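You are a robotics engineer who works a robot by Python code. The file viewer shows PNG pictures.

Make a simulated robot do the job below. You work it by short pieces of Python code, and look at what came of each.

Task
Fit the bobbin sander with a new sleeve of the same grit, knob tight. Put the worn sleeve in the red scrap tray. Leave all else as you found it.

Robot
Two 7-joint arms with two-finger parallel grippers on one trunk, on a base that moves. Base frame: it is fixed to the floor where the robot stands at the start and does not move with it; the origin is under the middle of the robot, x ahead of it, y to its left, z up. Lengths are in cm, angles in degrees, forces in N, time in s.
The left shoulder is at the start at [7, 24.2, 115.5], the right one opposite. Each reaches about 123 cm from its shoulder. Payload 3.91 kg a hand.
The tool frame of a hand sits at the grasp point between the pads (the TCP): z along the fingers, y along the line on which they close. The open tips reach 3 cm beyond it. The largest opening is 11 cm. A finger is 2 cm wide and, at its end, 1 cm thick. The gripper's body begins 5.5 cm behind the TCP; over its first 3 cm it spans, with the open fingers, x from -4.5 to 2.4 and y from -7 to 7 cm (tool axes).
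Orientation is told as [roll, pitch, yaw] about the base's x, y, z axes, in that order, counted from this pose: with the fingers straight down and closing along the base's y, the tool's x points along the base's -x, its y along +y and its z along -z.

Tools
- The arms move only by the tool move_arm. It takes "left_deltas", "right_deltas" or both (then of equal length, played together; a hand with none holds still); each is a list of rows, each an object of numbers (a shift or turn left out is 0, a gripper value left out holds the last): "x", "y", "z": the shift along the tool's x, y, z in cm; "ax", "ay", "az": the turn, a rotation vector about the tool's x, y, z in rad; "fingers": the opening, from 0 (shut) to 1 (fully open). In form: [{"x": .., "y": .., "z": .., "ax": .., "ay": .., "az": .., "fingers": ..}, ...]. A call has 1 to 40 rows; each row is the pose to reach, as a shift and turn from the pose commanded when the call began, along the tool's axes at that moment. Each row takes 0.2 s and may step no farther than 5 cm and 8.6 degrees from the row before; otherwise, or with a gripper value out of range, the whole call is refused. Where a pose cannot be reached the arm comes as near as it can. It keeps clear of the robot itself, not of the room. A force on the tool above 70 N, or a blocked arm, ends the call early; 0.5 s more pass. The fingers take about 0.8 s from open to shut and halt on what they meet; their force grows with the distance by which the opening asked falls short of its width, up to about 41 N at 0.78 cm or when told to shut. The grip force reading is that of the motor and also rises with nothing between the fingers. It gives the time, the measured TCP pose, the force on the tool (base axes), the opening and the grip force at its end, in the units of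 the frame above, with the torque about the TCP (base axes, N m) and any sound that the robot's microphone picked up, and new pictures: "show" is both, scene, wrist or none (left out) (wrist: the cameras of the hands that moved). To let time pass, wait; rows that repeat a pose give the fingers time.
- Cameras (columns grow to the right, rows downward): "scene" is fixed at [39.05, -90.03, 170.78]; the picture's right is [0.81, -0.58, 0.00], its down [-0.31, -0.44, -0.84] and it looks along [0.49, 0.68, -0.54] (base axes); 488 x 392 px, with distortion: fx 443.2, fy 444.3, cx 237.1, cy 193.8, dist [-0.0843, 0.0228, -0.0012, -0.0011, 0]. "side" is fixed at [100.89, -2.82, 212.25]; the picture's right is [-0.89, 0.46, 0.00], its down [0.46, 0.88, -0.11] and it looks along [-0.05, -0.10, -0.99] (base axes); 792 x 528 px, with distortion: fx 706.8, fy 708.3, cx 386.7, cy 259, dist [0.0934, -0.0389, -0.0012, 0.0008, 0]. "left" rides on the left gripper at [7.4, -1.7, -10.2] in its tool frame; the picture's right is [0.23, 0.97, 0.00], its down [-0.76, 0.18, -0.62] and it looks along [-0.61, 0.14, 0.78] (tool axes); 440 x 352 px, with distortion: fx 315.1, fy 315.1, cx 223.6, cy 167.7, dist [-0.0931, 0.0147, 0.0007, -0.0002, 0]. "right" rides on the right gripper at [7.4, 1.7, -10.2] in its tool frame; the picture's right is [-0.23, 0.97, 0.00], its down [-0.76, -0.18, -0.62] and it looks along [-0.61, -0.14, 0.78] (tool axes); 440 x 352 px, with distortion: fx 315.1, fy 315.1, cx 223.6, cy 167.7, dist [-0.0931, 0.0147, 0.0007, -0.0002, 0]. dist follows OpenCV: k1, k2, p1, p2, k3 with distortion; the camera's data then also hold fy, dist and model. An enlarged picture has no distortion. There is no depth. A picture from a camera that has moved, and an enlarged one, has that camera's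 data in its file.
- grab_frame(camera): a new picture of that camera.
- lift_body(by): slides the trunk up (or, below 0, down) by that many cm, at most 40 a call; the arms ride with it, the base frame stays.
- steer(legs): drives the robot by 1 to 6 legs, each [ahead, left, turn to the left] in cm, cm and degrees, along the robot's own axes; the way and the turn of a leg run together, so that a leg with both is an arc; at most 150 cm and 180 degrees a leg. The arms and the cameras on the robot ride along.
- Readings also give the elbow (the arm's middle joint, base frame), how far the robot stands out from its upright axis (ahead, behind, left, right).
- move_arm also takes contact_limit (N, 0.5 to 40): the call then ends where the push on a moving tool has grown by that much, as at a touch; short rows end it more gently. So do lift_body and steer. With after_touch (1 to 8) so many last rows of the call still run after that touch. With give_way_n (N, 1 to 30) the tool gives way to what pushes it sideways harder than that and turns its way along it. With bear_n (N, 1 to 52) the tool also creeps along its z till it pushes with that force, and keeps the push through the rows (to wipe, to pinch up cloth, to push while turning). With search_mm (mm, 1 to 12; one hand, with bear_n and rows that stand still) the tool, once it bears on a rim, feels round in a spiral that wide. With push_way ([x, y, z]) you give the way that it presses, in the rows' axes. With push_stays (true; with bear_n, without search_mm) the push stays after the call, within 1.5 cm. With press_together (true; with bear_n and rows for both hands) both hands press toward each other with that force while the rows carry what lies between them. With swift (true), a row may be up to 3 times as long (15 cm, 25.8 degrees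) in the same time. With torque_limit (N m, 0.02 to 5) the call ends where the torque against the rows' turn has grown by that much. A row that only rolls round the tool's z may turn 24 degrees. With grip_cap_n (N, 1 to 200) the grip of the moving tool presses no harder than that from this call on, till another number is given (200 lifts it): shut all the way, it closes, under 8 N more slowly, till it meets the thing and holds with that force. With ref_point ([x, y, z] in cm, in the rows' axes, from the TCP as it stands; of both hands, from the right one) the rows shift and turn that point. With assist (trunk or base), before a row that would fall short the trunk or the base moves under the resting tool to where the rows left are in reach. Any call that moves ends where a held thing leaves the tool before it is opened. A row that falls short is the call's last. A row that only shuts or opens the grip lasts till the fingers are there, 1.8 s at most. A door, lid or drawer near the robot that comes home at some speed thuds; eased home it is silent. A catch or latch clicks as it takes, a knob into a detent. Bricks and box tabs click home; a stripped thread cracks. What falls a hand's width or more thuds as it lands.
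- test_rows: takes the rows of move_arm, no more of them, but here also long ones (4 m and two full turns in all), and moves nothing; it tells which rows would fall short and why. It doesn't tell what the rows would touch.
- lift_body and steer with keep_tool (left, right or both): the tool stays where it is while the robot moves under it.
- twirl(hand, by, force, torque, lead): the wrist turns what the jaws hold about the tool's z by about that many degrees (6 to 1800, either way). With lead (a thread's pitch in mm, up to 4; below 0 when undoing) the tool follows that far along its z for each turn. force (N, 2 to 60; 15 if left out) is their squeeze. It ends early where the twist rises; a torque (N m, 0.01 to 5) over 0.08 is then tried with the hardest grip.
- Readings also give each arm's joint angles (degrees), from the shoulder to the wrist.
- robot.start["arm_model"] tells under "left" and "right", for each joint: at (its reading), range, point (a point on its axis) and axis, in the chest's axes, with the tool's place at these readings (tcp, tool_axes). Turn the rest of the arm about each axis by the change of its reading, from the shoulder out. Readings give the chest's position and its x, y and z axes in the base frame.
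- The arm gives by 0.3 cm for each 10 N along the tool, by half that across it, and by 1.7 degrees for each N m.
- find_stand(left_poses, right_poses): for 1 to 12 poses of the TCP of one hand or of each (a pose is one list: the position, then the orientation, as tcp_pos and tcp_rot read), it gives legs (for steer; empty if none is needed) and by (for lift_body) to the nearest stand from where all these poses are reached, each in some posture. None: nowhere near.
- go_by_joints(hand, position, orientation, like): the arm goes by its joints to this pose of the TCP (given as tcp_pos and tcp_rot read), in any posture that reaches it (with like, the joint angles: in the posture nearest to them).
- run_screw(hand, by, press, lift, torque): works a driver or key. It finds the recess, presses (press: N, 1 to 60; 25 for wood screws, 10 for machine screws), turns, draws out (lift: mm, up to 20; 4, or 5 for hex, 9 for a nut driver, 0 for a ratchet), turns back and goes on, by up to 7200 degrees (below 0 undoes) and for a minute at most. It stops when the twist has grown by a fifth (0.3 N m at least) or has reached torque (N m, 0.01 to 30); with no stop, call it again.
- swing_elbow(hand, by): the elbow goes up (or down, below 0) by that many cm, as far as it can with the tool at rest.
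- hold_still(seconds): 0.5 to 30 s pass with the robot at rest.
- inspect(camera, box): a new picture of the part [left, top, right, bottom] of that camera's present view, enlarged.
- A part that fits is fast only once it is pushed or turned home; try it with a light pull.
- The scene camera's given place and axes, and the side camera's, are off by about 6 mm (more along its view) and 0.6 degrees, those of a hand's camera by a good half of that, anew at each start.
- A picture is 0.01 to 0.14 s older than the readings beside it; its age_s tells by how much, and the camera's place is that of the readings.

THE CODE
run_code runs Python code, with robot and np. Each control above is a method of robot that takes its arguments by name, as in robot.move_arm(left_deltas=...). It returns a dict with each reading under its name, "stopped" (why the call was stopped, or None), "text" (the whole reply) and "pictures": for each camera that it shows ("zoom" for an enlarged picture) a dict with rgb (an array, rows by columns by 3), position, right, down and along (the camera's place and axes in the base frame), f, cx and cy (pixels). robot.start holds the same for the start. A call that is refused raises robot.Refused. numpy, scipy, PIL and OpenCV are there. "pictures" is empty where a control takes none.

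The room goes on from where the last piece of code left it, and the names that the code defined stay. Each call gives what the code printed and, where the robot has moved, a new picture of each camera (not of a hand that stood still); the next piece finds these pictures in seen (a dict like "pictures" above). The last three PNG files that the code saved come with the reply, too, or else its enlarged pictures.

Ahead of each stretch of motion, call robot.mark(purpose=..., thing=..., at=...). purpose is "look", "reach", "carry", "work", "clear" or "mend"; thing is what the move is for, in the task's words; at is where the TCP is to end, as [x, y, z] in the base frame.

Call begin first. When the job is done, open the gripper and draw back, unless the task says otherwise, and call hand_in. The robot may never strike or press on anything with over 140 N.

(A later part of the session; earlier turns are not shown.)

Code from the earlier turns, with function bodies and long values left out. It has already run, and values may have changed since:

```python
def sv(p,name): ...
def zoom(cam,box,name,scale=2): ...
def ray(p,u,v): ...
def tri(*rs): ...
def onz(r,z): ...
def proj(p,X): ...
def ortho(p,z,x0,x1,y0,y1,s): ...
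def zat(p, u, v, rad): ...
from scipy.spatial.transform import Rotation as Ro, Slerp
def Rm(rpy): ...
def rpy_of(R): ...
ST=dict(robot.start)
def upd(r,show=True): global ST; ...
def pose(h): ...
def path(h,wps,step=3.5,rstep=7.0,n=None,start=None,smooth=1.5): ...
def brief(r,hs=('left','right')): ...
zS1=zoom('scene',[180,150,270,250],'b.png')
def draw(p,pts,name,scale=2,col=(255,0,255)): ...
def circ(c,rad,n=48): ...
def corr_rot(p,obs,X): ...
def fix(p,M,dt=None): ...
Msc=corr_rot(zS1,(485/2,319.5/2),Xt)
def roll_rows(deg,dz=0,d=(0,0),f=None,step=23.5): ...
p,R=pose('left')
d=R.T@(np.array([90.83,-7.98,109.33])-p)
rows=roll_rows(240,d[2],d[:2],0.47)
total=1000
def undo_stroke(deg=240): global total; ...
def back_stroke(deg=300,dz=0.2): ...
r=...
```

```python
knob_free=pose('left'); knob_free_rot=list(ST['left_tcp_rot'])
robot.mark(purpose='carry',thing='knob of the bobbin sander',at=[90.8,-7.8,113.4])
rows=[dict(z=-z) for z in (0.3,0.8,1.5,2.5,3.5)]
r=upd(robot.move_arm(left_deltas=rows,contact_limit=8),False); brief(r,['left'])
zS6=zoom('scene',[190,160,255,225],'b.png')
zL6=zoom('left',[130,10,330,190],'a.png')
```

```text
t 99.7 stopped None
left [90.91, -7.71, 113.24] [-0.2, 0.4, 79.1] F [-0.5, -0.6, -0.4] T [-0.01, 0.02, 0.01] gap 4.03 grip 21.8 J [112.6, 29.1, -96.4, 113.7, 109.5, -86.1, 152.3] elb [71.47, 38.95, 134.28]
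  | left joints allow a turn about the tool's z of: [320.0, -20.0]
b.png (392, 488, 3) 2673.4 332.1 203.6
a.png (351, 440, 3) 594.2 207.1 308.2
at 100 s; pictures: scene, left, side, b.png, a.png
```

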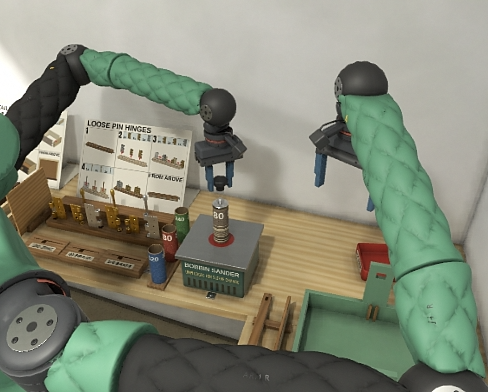

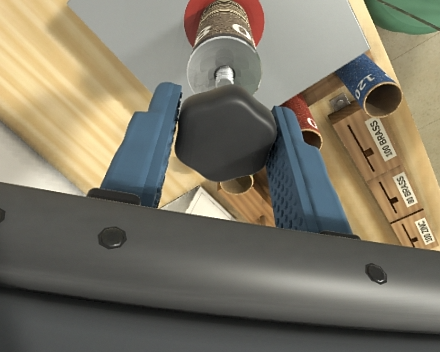

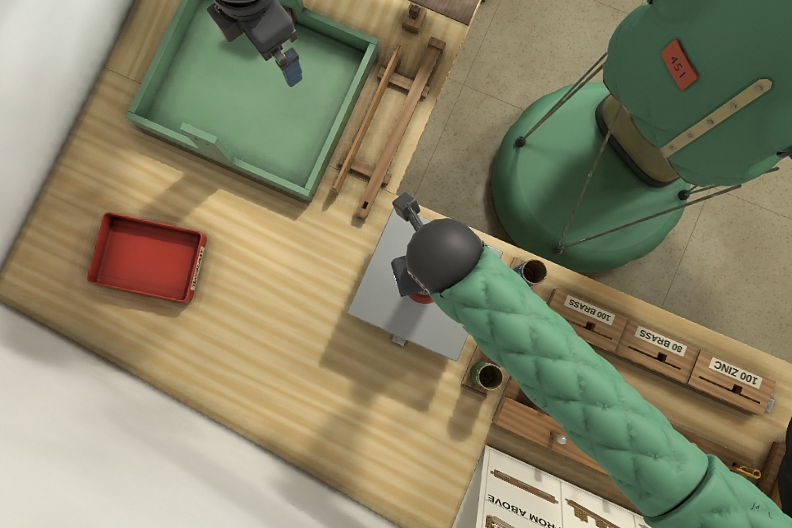

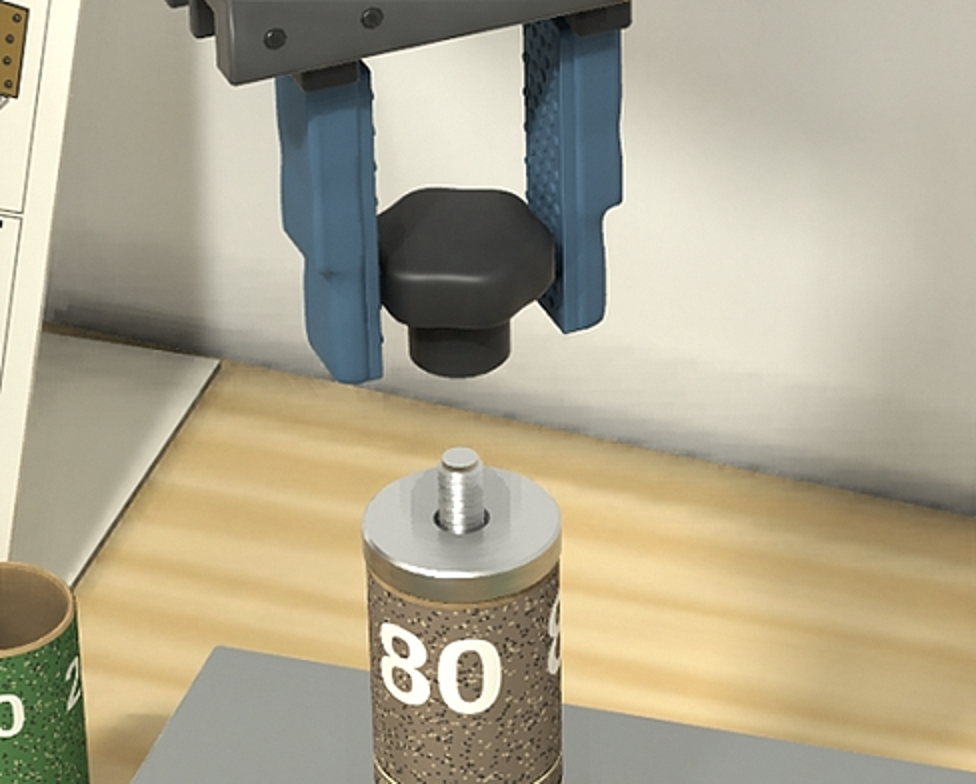

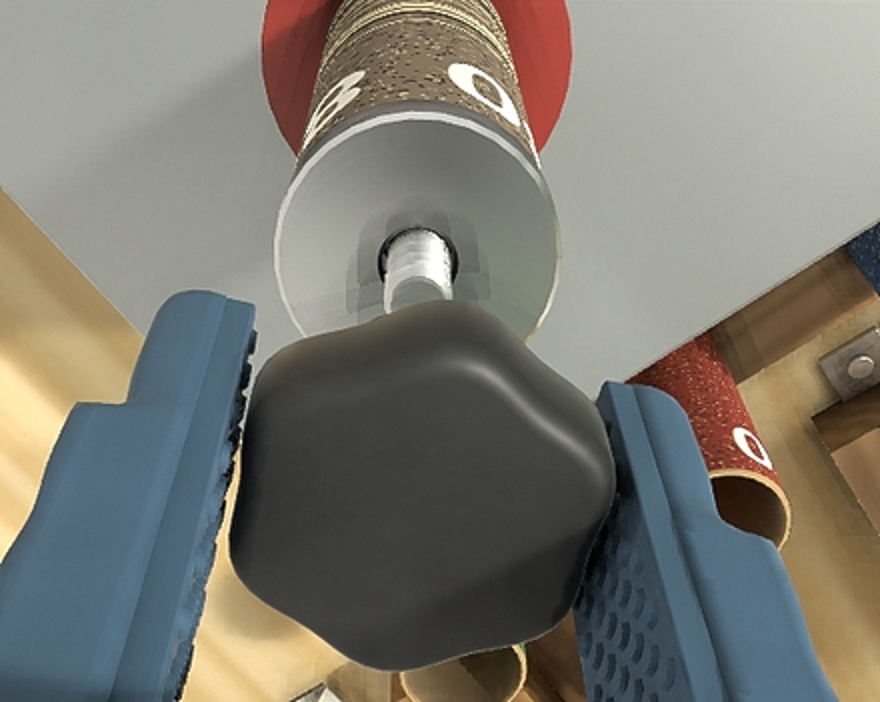

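```python
AX=np.array([90.81,-7.83])
rl=path('left',[([89,-3,116.5],None,None),([73,28,118],None,None)],n=13)
rr=path('right',[([90.81,-7.83,115.5],[0,0,-5],0.57),([90.81,-7.83,112.5],None,0.55)],n=13)
print(robot.test_rows(left_deltas=rl,right_deltas=rr)['text'])
robot.mark(purpose='reach',thing='washer on the spindle',at=[90.81,-7.83,112.5])
r=upd(robot.move_arm(left_deltas=rl,right_deltas=rr),False); brief(r)
zS7=zoom('scene',[190,160,255,225],'b.png')
zR7=zoom('right',[120,10,320,170],'a.png')
```

```text
every row is in reach
t 103.7 stopped None
left [72.89, 27.66, 118.27] [-0.2, 0.3, 79.3] F [-0.3, -0.7, -1.0] T [-0.04, -0.01, 0.01] gap 4.03 grip 22.2 J [120.7, 74.4, -94.6, 131.1, 112.7, -102.6, 128.3] elb [37.67, 61.42, 124.91]
right [90.65, -7.83, 112.61] [-0.4, 0.1, -4.9] F [0.5, -0.3, 0.5] T [0.02, -0.03, 0.0] gap 6.04 grip 0.0 J [105.2, 33.9, -88.7, 116.1, -74.6, 93.3, -82.4] elb [88.42, -58.26, 128.6]
  | left joints allow a turn about the tool's z of: [300.0, -40.0]
  | right joints allow a turn about the tool's z of: [290.0, -90.0]
b.png (392, 488, 3) 2673.4 332.1 203.6
a.png (351, 440, 3) 666.9 227.9 345.8
at 104 s; pictures: scene, right, left, side, b.png, a.png
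```

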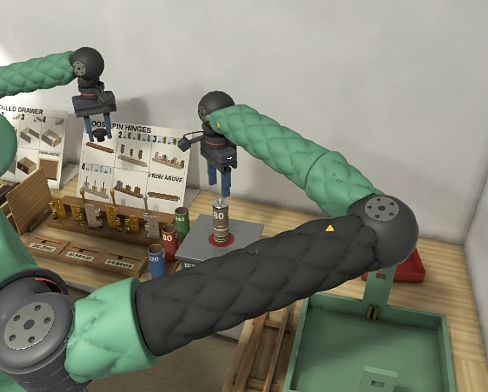

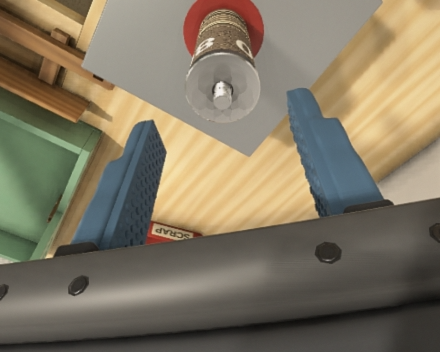

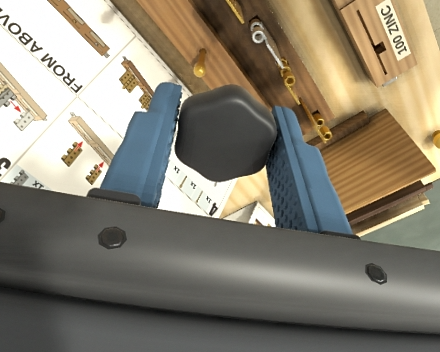

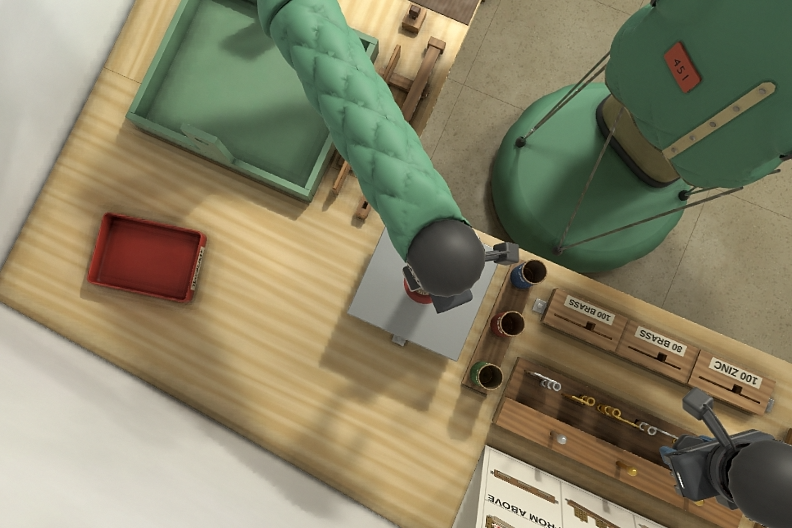

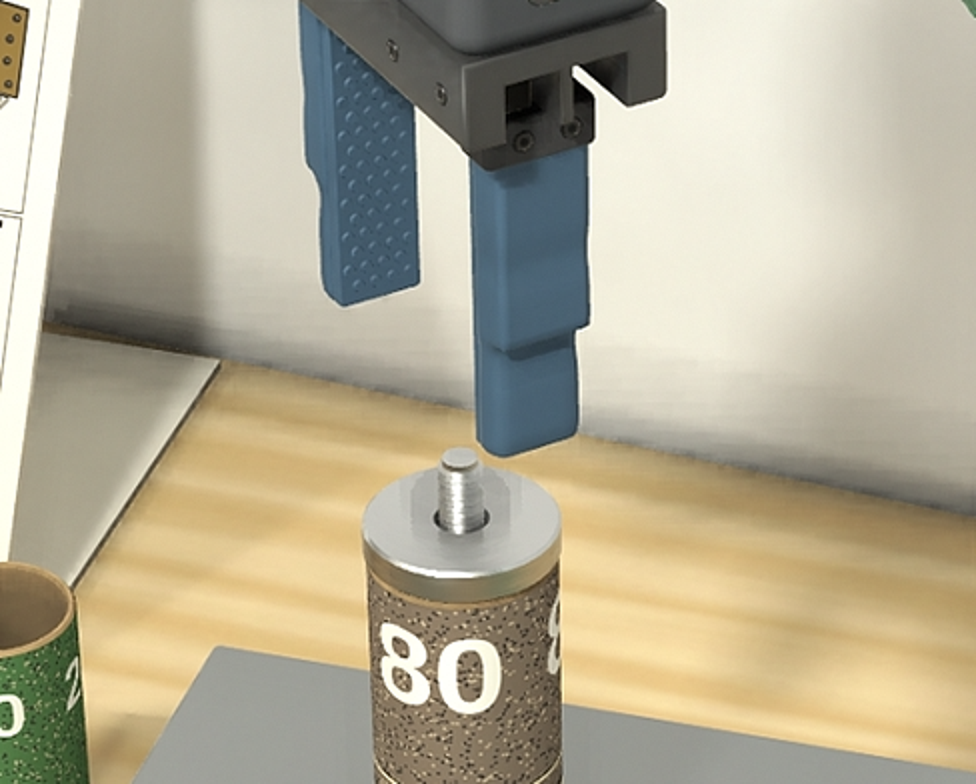

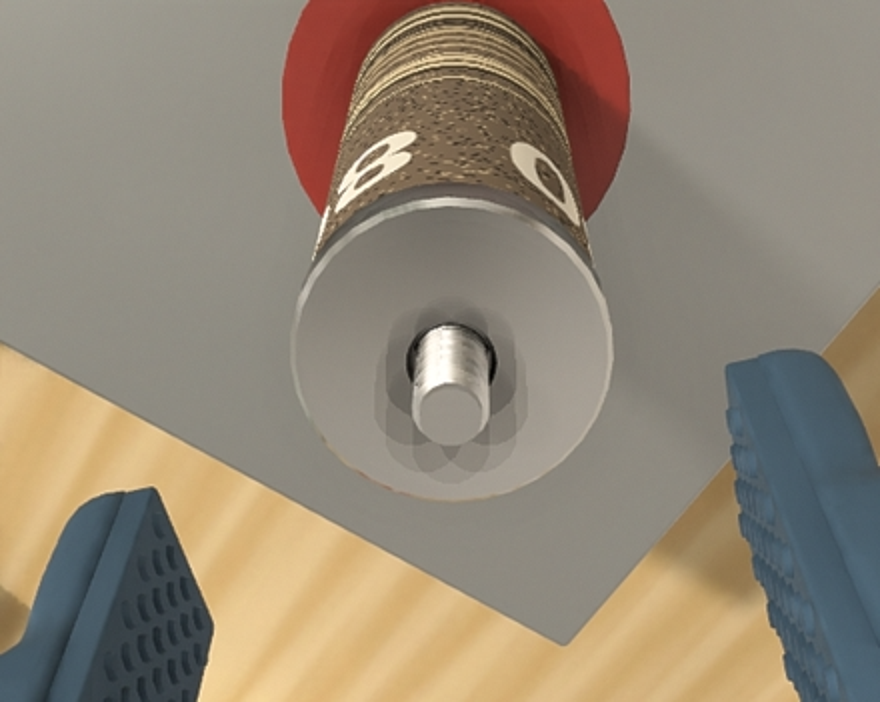

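```python
from scipy.optimize import least_squares
p,R=pose('right'); g=ST['right_finger_gap']/2
def P2(pic,X): return (proj(pic,X)+0.5)*2-0.5
def r2(pic,u,v): return ray(pic,(u+.5)/2-.5,(v+.5)/2-.5)
for x in (1,-1):
    for y in (-g-0.2,g+0.2):
        X=p+R@np.array([x*0.95,y,3]); print((x,round(y,2)),'right',P2(zR7,X).round(0),'scene',P2(fix(zS7,Msc),X).round(0))
# scene: midpoint of the inner corners (+x side)
def mk(pic,u,v,X): return corr_rot(pic,((u+.5)/2-.5,(v+.5)/2-.5),X)
def fitcam(pic,obs,mode):
    def f(a):
        q=fix(pic,Ro.from_rotvec([a[0],a[1],0]).as_matrix()) if mode=='rot' else fix(pic,np.eye(3),np.array([a[0],a[1],0]))
        return np.concatenate([P2(q,p+R@np.array([x*0.95,s*(g+a[2]),3]))-np.array(uv) for x,s,uv in obs])
    s=least_squares(f,[0,0,0.2]); a=s.x; print(mode,a.round(4),s.fun.round(1))
    return (Ro.from_rotvec([a[0],a[1],0]).as_matrix(),None) if mode=='rot' else (np.eye(3),np.array([a[0],a[1],0]))
cS=fitcam(zS7,[(1,1,(343,306)),(-1,1,(419,285)),(1,-1,(477,445))],'rot')
obs=[(1,-1,(153,488)),(-1,-1,(213,630)),(1,1,(726,365))]
cR1=fitcam(zR7,obs,'rot'); cR2=fitcam(zR7,obs,'tr')
zs=fix(zS7,*cS)
for c in (cR1,cR2):
    q=fix(zR7,*c)
    print('stud top',tri(r2(zs,460,457),r2(q,451,414)),'washer hole',tri(r2(zs,461.5,519),r2(q,451,364)),'corner',onz(r2(q,566,646),93.4))
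ax=AX
def zat2(pic,u,v,rad,ax):
    o,d=r2(pic,u,v); h=np.linalg.norm(ax-o[:2])-rad
    return round(o[2]+d[2]*h/np.linalg.norm(d[:2]),2)
print('stud top',zat2(zs,460,457,0,AX),'hole',zat2(zs,461.5,519,0,AX),'washer top front',zat2(zs,462,574,2.15,AX),'bottom front',zat2(zs,462,598,2.2,AX))
zs1=fix(zS1,*cS); print('sleeve bottom',zat2(zs1,459,731,2.12,AX),'disc centre',zat2(zs1,459,699,0,AX))
```

```text
(1, -3.22) right [144. 466.] scene [481. 443.]
(1, 3.22) right [723. 341.] scene [340. 306.]
(-1, -3.22) right [202. 603.] scene [560. 418.]
(-1, 3.22) right [741. 496.] scene [417. 283.]
rot [-0.0002 -0.0104  0.1326] [-1.7  2.2 -0.6  0.1  2.3 -2.4]
rot [ 0.0179 -0.005   0.1744] [ 1.   2.1 -1.3 -3.8  0.4  1.6]
tr [-0.0744 -0.2731  0.1628] [ 0.7  1.7 -1.4 -5.2  0.6  2.9]
stud top (array([ 90.77,  -7.93, 107.13]), [0.06, 0.06]) washer hole (array([ 90.76,  -7.95, 105.54]), [0.04, 0.04]) corner [104.36  -9.39  93.4 ]
stud top (array([ 90.79,  -7.93, 107.13]), [0.03, 0.03]) washer hole (array([ 90.8 ,  -7.95, 105.54]), [0.0, 0.0]) corner [104.84  -9.41  93.4 ]
stud top 107.09 hole 105.47 washer top front 105.49 bottom front 104.9
sleeve bottom 93.57 disc centre 93.31
at 104 s; pictures: none, as the robot has not moved
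```

```python
AR=np.array([90.79,-7.93])
robot.mark(purpose='reach',thing='washer on the spindle',at=[*AR,107.9])
rows=path('right',[([*AR,110],[0,0,-5],0.52),([*AR,107.88],None,0.49)],step=1.8)
e=dict(rows[-1]); e['fingers']=0.0
r=upd(robot.move_arm(right_deltas=rows+[e],grip_cap_n=14),False); brief(r,['right'])
zS8=zoom('scene',[195,175,250,230],'b.png')
zR8=zoom('right',[120,30,320,190],'a.png')
```

```text
t 106.4 stopped None
right [90.73, -7.88, 107.89] [0.4, 0.0, -4.9] F [0.2, -0.1, 0.4] T [0.02, -0.01, -0.03] gap 4.04 grip 12.1 J [102.5, 34.4, -90.8, 117.5, -78.4, 90.2, -82.1] elb [88.72, -58.19, 126.14]
  | right joints allow a turn about the tool's z of: [260.0, -90.0]
b.png (392, 488, 3) 3155.6 348.0 133.8
a.png (351, 440, 3) 672.5 227.9 302.6
at 106 s; pictures: scene, right, side, b.png, a.png
```

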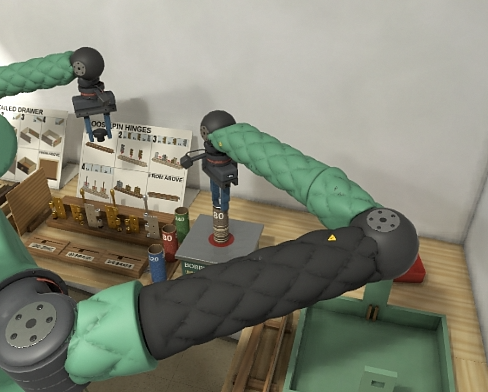

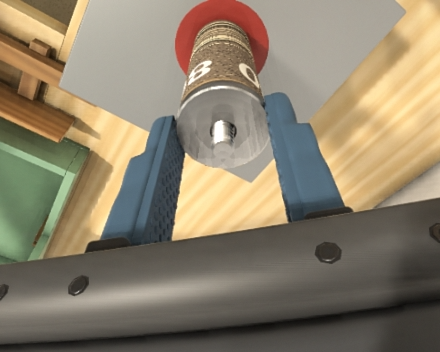

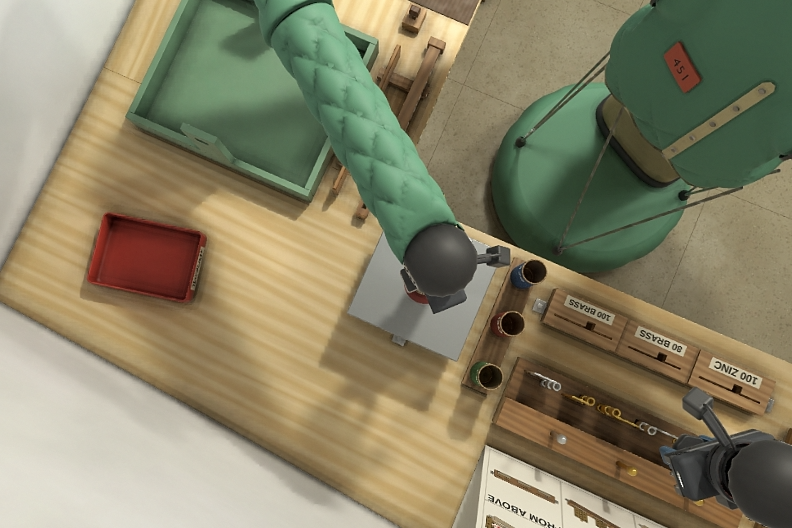

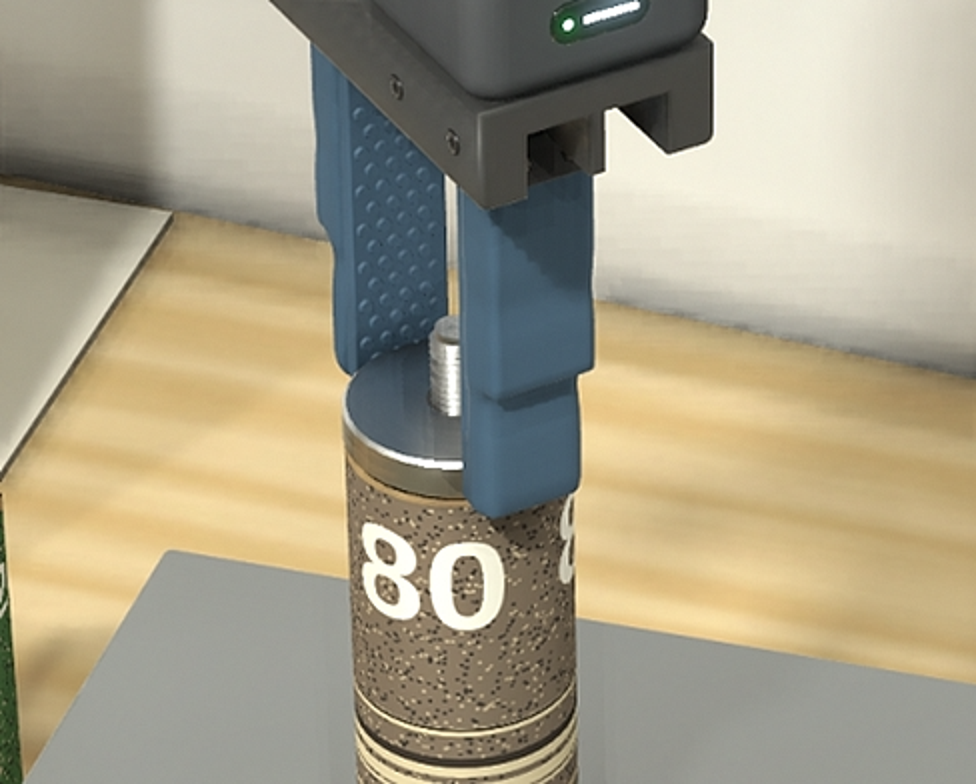

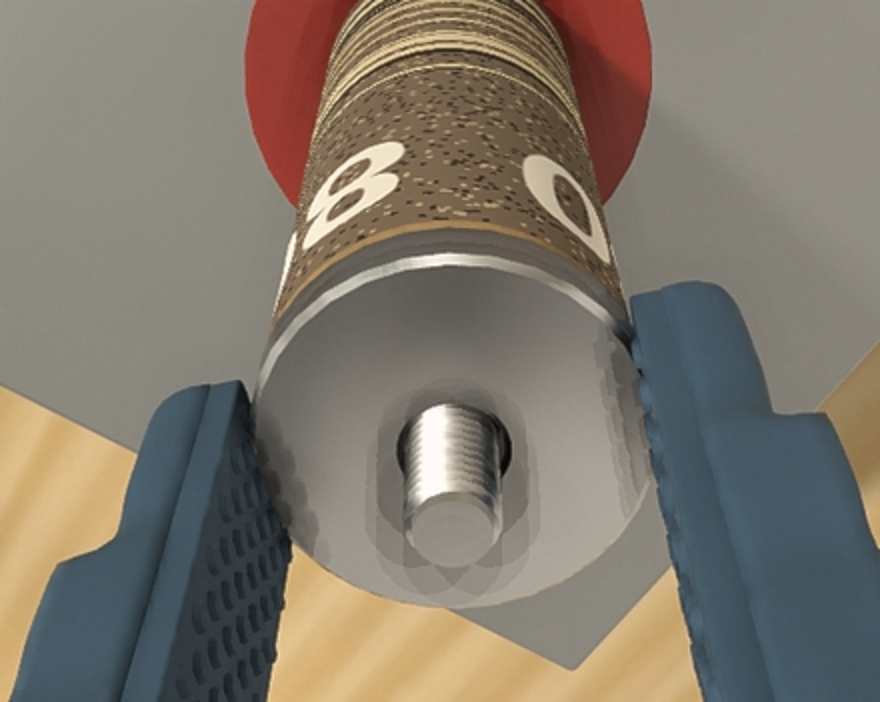

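```python
washer_grip=pose('right')
WP=np.array([81.4,-7.1])
robot.mark(purpose='carry',thing='washer',at=[*WP,96.45])
rows=[dict(z=-z) for z in (0.3,0.9,1.7,2.6)]
r=upd(robot.move_arm(right_deltas=rows,contact_limit=6),False); brief(r,['right'])
pic=robot.inspect(camera='scene',box=[195,175,250,230])['pictures']['zoom']; sv(pic,'c.png')
if not r['stopped'] and r['right_finger_gap']>3.9 and r['right_force'][2]>-2.5:
    rows=path('right',[([90.2,-7.9,111.8],None,None),([82.5,-7.2,111],None,None),([*WP,106],None,None),([*WP,97.6],[0,0,-5],None)],step=3.0,smooth=0.8)
    r=upd(robot.move_arm(right_deltas=rows),False); brief(r,['right'])
    zR9=zoom('right',[120,30,320,190],'a.png')
```

```text
t 108.2 stopped None
right [90.85, -7.91, 110.42] [0.3, 0.1, -4.8] F [0.4, 0.7, -0.9] T [0.01, -0.02, -0.01] gap 4.04 grip 12.1 J [103.8, 34.4, -89.4, 116.9, -76.5, 91.8, -82.4] elb [88.55, -58.48, 127.29]
  | right joints allow a turn about the tool's z of: [280.0, -90.0]
t 110.5 stopped None
right [81.36, -7.04, 97.77] [0.0, 0.1, -5.6] F [0.3, 0.0, -0.6] T [-0.02, -0.03, 0.02] gap 4.04 grip 11.3 J [96.8, 32.2, -95.9, 128.4, -87.3, 84.5, -68.8] elb [90.18, -56.34, 121.54]
  | right joints allow a turn about the tool's z of: [240.0, -100.0]
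a.png (351, 440, 3) 672.5 227.9 302.6
at 110 s; pictures: scene, right, side, c.png, a.png
```

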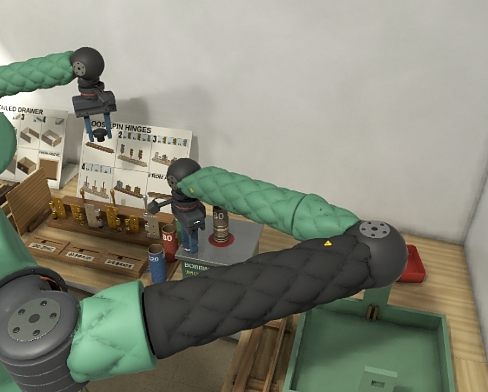

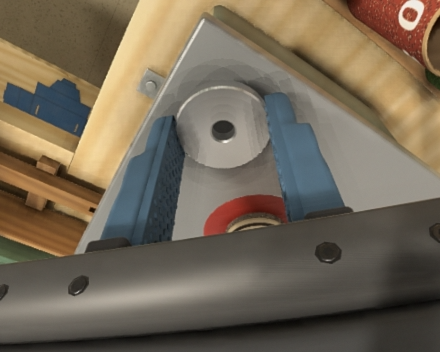

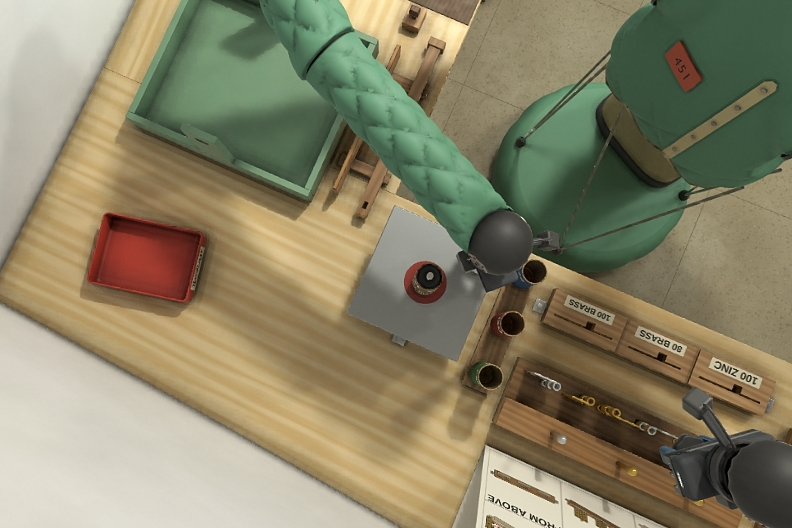

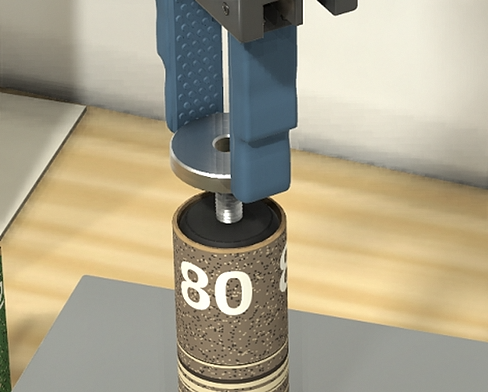

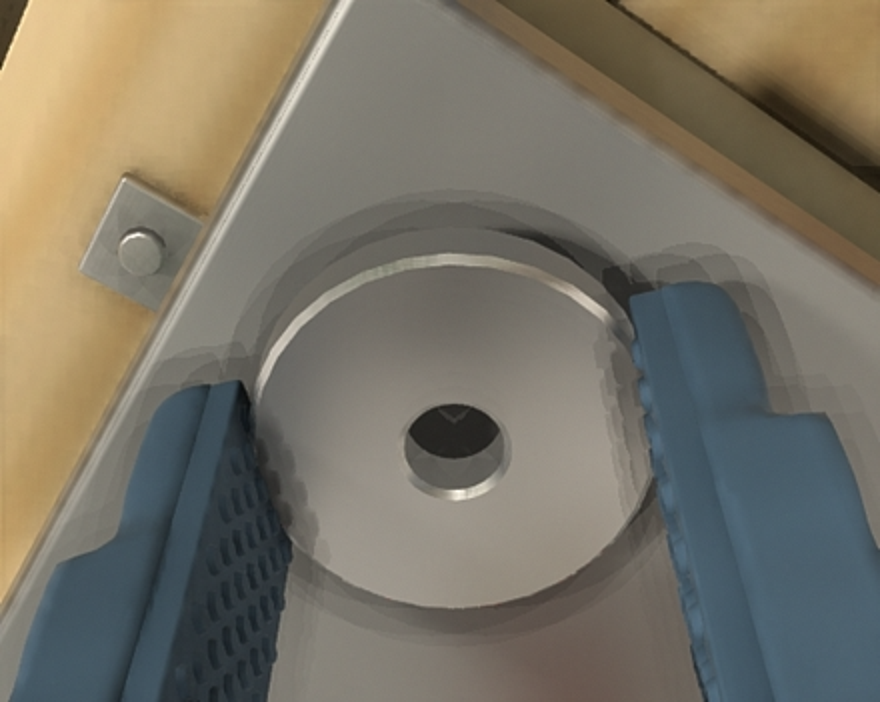

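```python
rows=[dict(z=z) for z in (0.4,0.8,1.0,1.2,1.35,1.5,1.65,1.8)]
r=upd(robot.move_arm(right_deltas=rows,contact_limit=3),False); brief(r,['right'])
washer_down=pose('right'); washer_down_rot=list(ST['right_tcp_rot'])
```

```text
t 112.0 stopped stopped in row 5 (right hand): the force on the tool changed by as much as was asked; the commanded pose now lies on the row's line, as far along as the tool got
right [81.25, -7.18, 96.71] [0.0, 0.1, -5.6] F [0.3, 0.6, -0.9] T [0.01, 0.0, 0.02] gap 4.04 grip 12.0 J [96.0, 32.3, -96.4, 128.5, -88.4, 84.2, -68.8] elb [90.33, -56.58, 120.97]
  | right joints allow a turn about the tool's z of: [240.0, -100.0]
  | stopped in row 5 (right hand): the force on the tool changed by as much as was asked; the commanded pose now lies on the row's line, as far along as the tool got
at 112 s; pictures: scene, right, side
```

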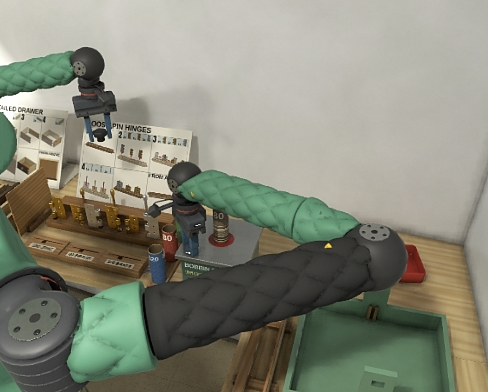

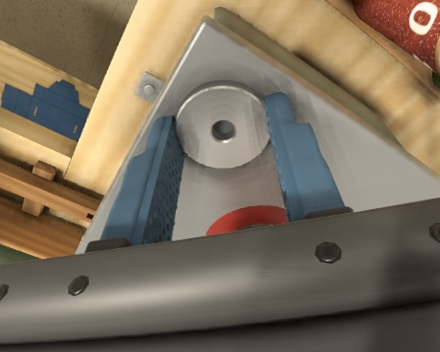

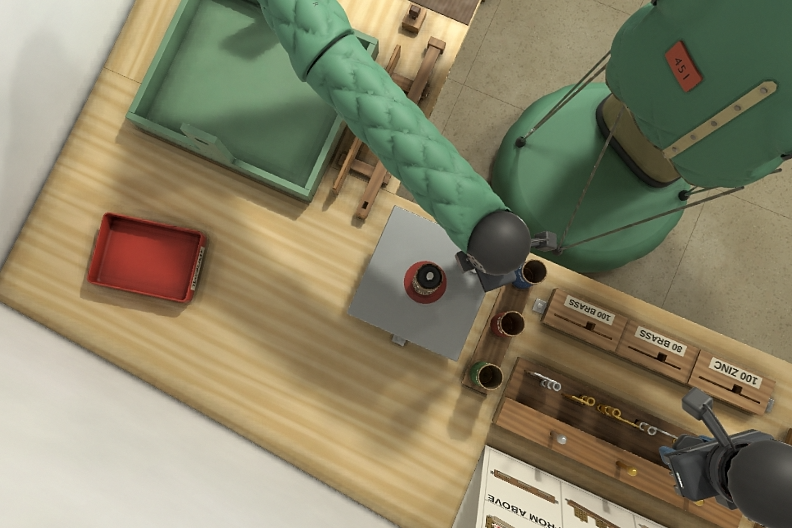

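```python
robot.mark(purpose='clear',thing='washer',at=[81.3,-7.2,96.7])
r=upd(robot.move_arm(right_deltas=[dict(fingers=0.56)]),False)
pw=robot.inspect(camera='right',box=[120,30,320,190])['pictures']['zoom']; sv(pw,'c.png'); brief(r,['right'])
robot.mark(purpose='reach',thing='worn sleeve',at=[*AR,104.0])
rows=path('right',[([81.4,-7.2,104.0],None,0.62),([85,-7.45,105.0],[0,0,-5],0.62),([90.76,-7.9,104.0],None,0.56)],step=2.8,smooth=0.8)
e=dict(rows[-1]); e['fingers']=0.0
r=upd(robot.move_arm(right_deltas=rows+[e],grip_cap_n=15),False); brief(r,['right'])
zS10=zoom('scene',[185,175,260,250],'b.png')
zR10=zoom('right',[120,30,320,210],'a.png')
```

```text
t 112.6 stopped None
right [81.28, -7.15, 96.7] [0.0, 0.1, -5.6] F [-1.2, -0.6, 0.3] T [0.04, -0.01, 0.02] gap 6.13 grip 0.1 J [96.0, 32.2, -96.4, 128.4, -88.3, 84.2, -68.8] elb [90.45, -56.13, 120.96]
  | right joints allow a turn about the tool's z of: [240.0, -100.0]
t 116.9 stopped None
right [90.79, -7.81, 104.13] [-0.1, -0.1, -4.7] F [-2.5, -2.2, 0.6] T [0.01, -0.07, -0.01] gap 4.19 grip 11.9 J [99.8, 34.3, -92.7, 118.3, -82.1, 88.5, -81.8] elb [89.15, -58.31, 124.31]
  | right joints allow a turn about the tool's z of: [280.0, -90.0]
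b.png (392, 488, 3) 2313.6 320.2 98.1
a.png (351, 440, 3) 598.6 227.1 269.4
at 117 s; pictures: scene, right, side, c.png, b.png, a.png
```

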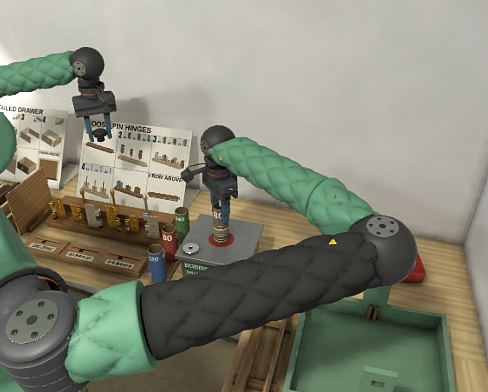

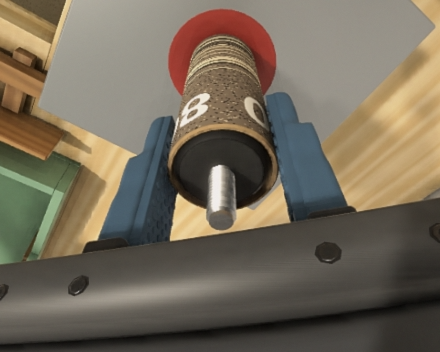

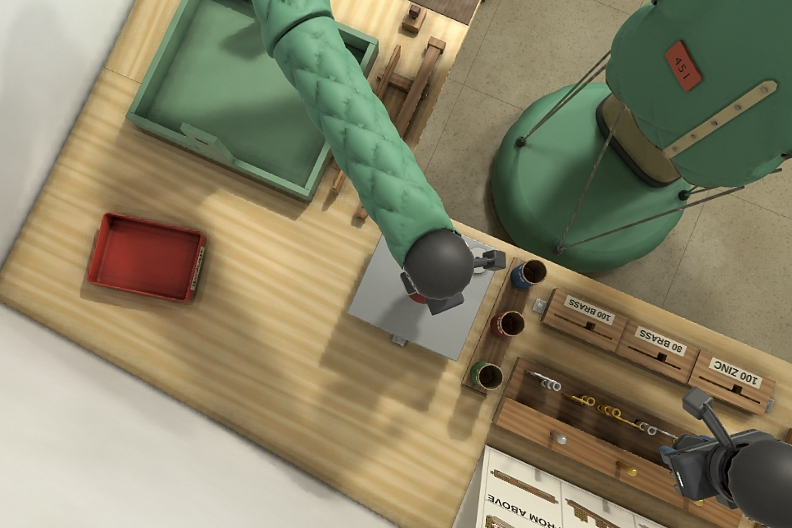

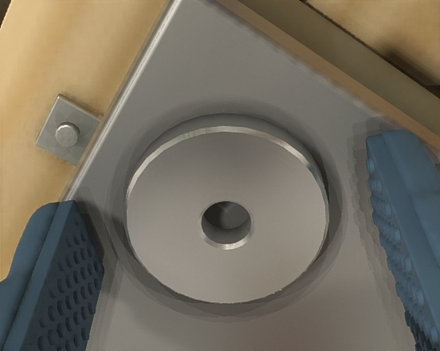

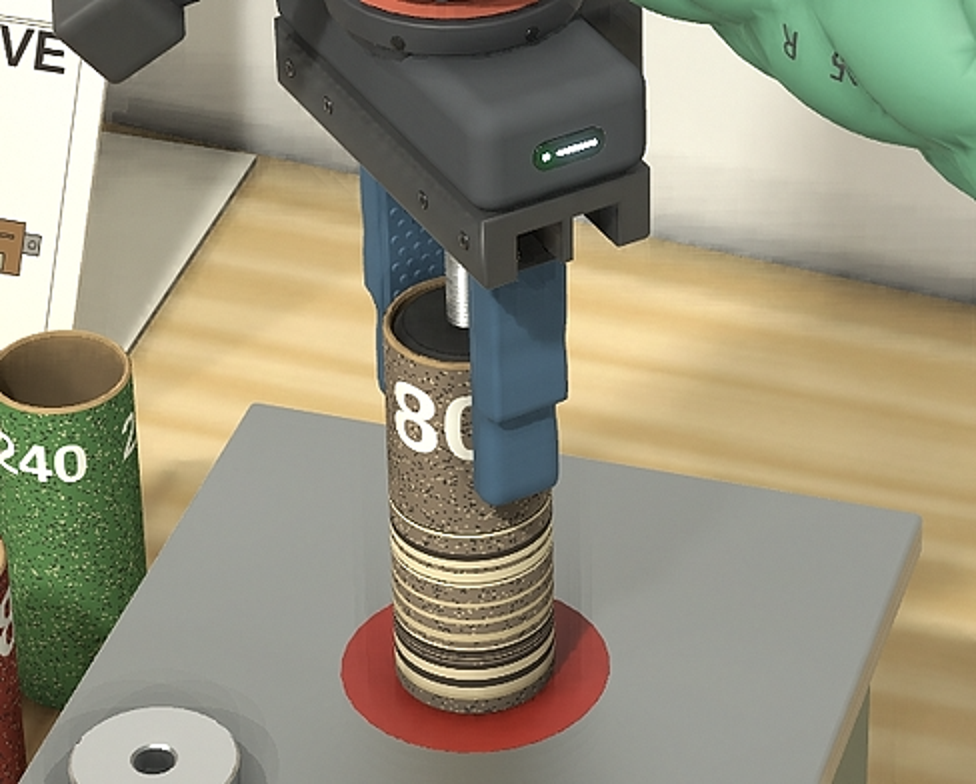

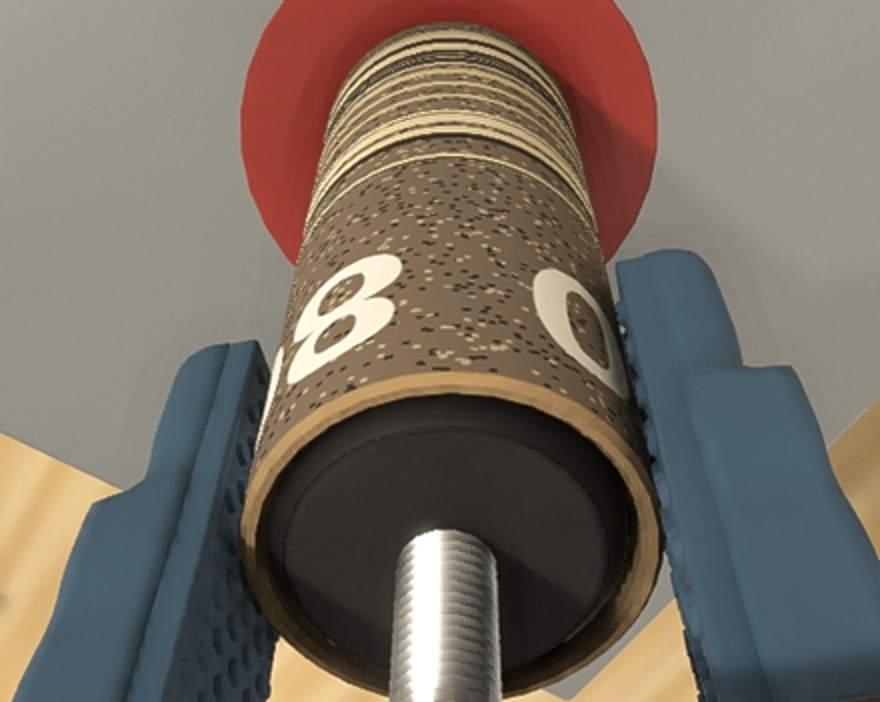

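```python
worn_grip=pose('right')
robot.mark(purpose='work',thing='worn sleeve',at=[90.76,-7.87,119.6])
rows=path('right',[([90.75,-7.87,105.2],None,None),([90.75,-7.87,119.6],None,None)],step=1.6,smooth=0.3)
r=upd(robot.move_arm(right_deltas=rows,contact_limit=14),False); brief(r,['right'])
zS11=zoom('scene',[175,145,270,250],'b.png')
zR11=zoom('right',[120,0,320,210],'a.png')
```

```text
t 123.5 stopped None
right [90.8, -7.85, 119.52] [-0.2, -0.1, -4.7] F [-0.9, -0.1, 0.1] T [0.01, 0.03, 0.0] gap 4.19 grip 12.2 J [108.5, 33.4, -85.6, 113.5, -70.4, 96.8, -83.6] elb [87.74, -57.83, 131.98]
  | right joints allow a turn about the tool's z of: [290.0, -90.0]
b.png (392, 488, 3) 1653.7 298.5 181.8
a.png (351, 440, 3) 509.0 226.0 281.5
at 124 s; pictures: scene, right, side, b.png, a.png
```

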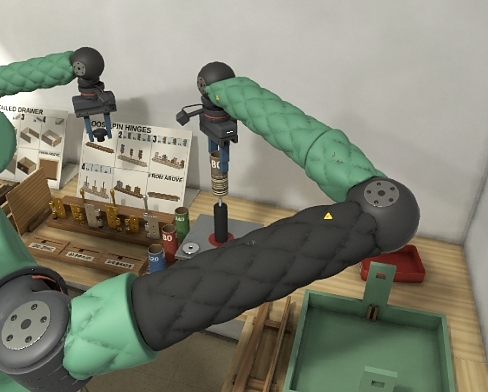

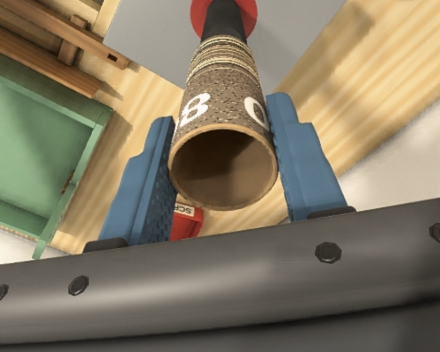

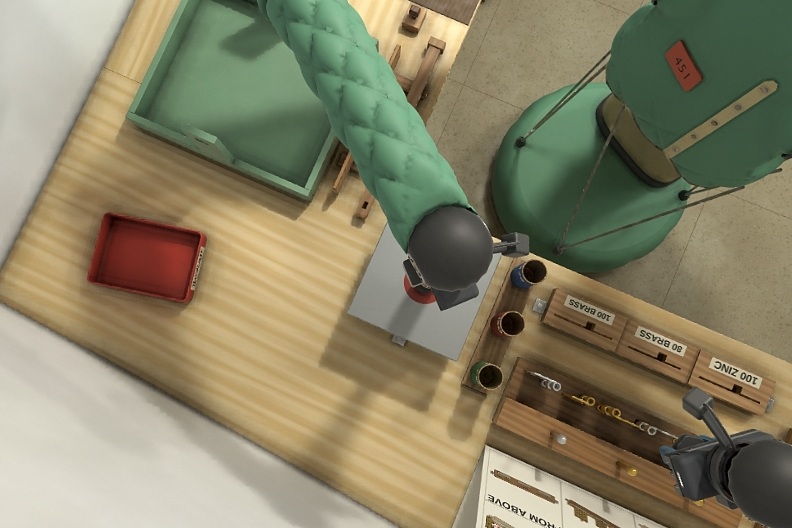

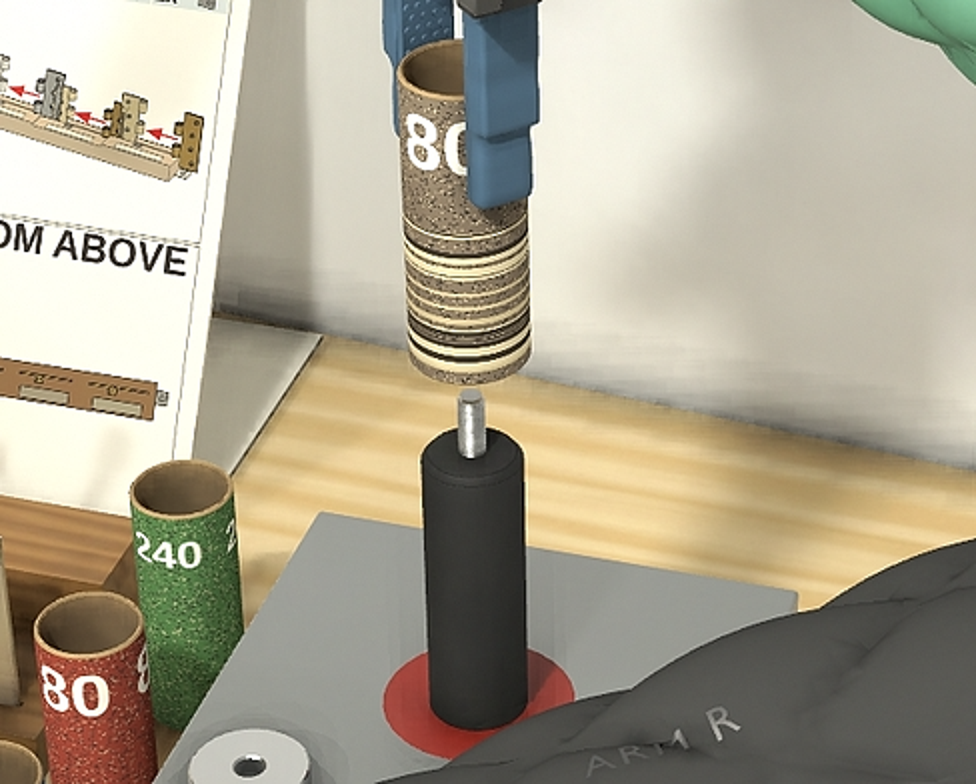

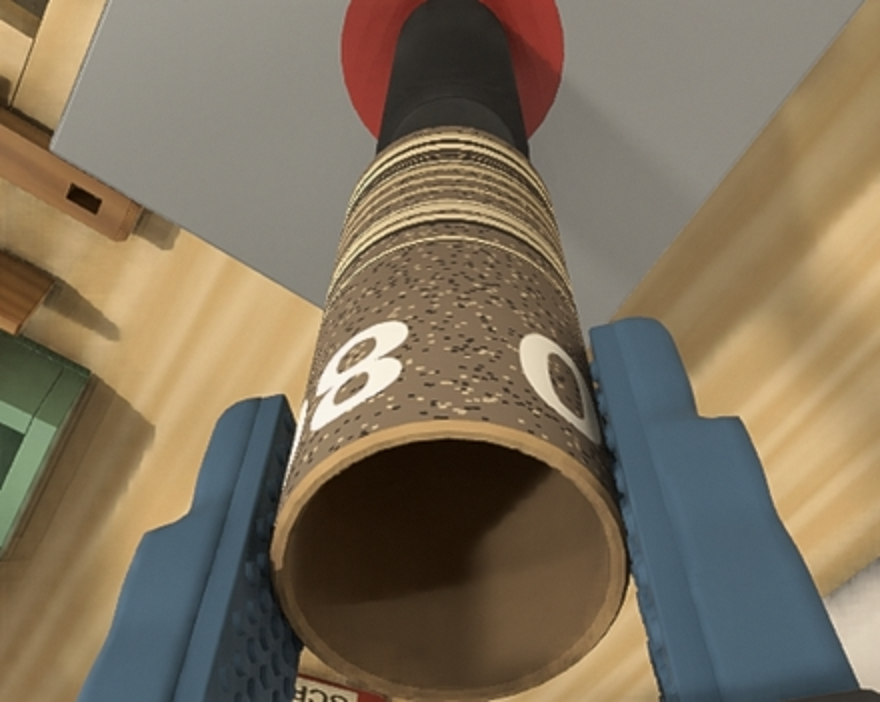

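```python
TR=np.array([131.8,-35.2])
robot.mark(purpose='carry',thing='worn sleeve',at=[*TR,91.0])
rows=path('right',[([97,-12,119.8],[0,0,-9],None),([124,-30,109],[0,0,-30],None),([*TR,102],[0,0,-38],None),([*TR,98],None,None)],step=3.8,smooth=1.0)
t=robot.test_rows(right_deltas=rows+path('right',[([*TR,90.5],[0,0,-38],None)],n=1))['text']; print(len(rows),t)
if 'every row' in t:
    r=upd(robot.move_arm(right_deltas=rows),False); brief(r,['right'])
```

```text
17 every row is in reach
t 127.4 stopped None
right [131.71, -34.96, 98.0] [-0.1, -0.1, -37.9] F [0.3, 0.0, -0.6] T [0.03, -0.02, 0.0] gap 4.19 grip 11.8 J [93.5, 38.6, -95.1, 65.4, -86.6, 87.9, -105.7] elb [88.48, -61.94, 119.11]
  | right joints allow a turn about the tool's z of: [280.0, -60.0]
at 127 s; pictures: scene, right, side
```

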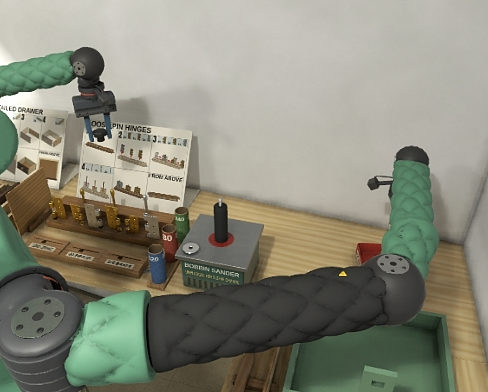

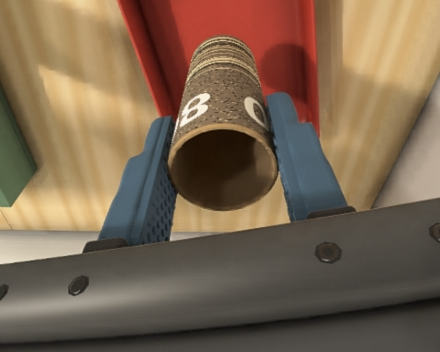

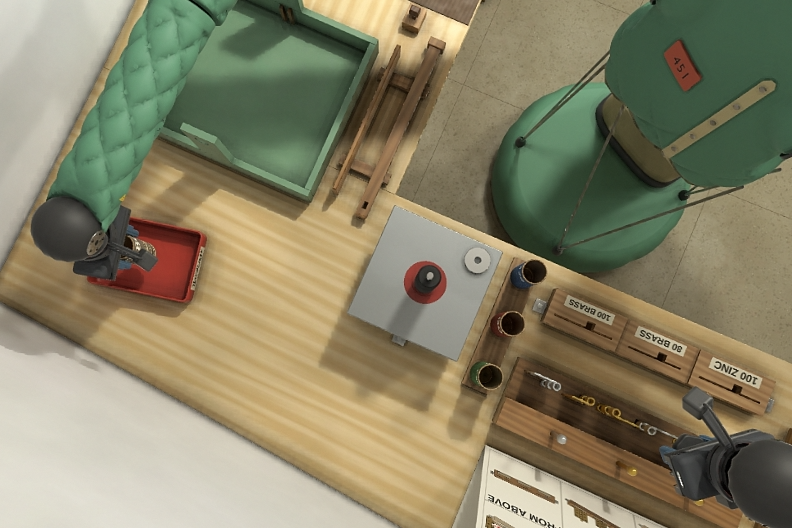

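```python
r=upd(robot.move_arm(right_deltas=[dict(z=z) for z in (1.5,3.5,5.0)]),False)
r=upd(robot.move_arm(right_deltas=[dict(z=z) for z in (0.5,1.0,1.4,1.7,2.0,2.3,2.6,2.9,3.2)],contact_limit=3),False); brief(r,['right'])
zT=zoom('side',[60,170,240,320],'b.png',1)
```

```text
t 129.7 stopped stopped in row 4 (right hand): the force on the tool changed by as much as was asked; the commanded pose now lies on the row's line, as far along as the tool got
right [131.93, -35.03, 91.9] [-0.1, 0.0, -37.9] F [-0.3, -0.6, 0.7] T [-0.03, 0.02, 0.0] gap 4.19 grip 12.6 J [89.9, 38.3, -95.5, 64.6, -87.9, 84.5, -106.0] elb [88.58, -61.85, 116.15]
  | right joints allow a turn about the tool's z of: [280.0, -60.0]
  | stopped in row 4 (right hand): the force on the tool changed by as much as was asked; the commanded pose now lies on the row's line, as far along as the tool got
b.png (524, 792, 3) 2485.4 1217.5 310.2
at 130 s; pictures: scene, right, side, b.png
```

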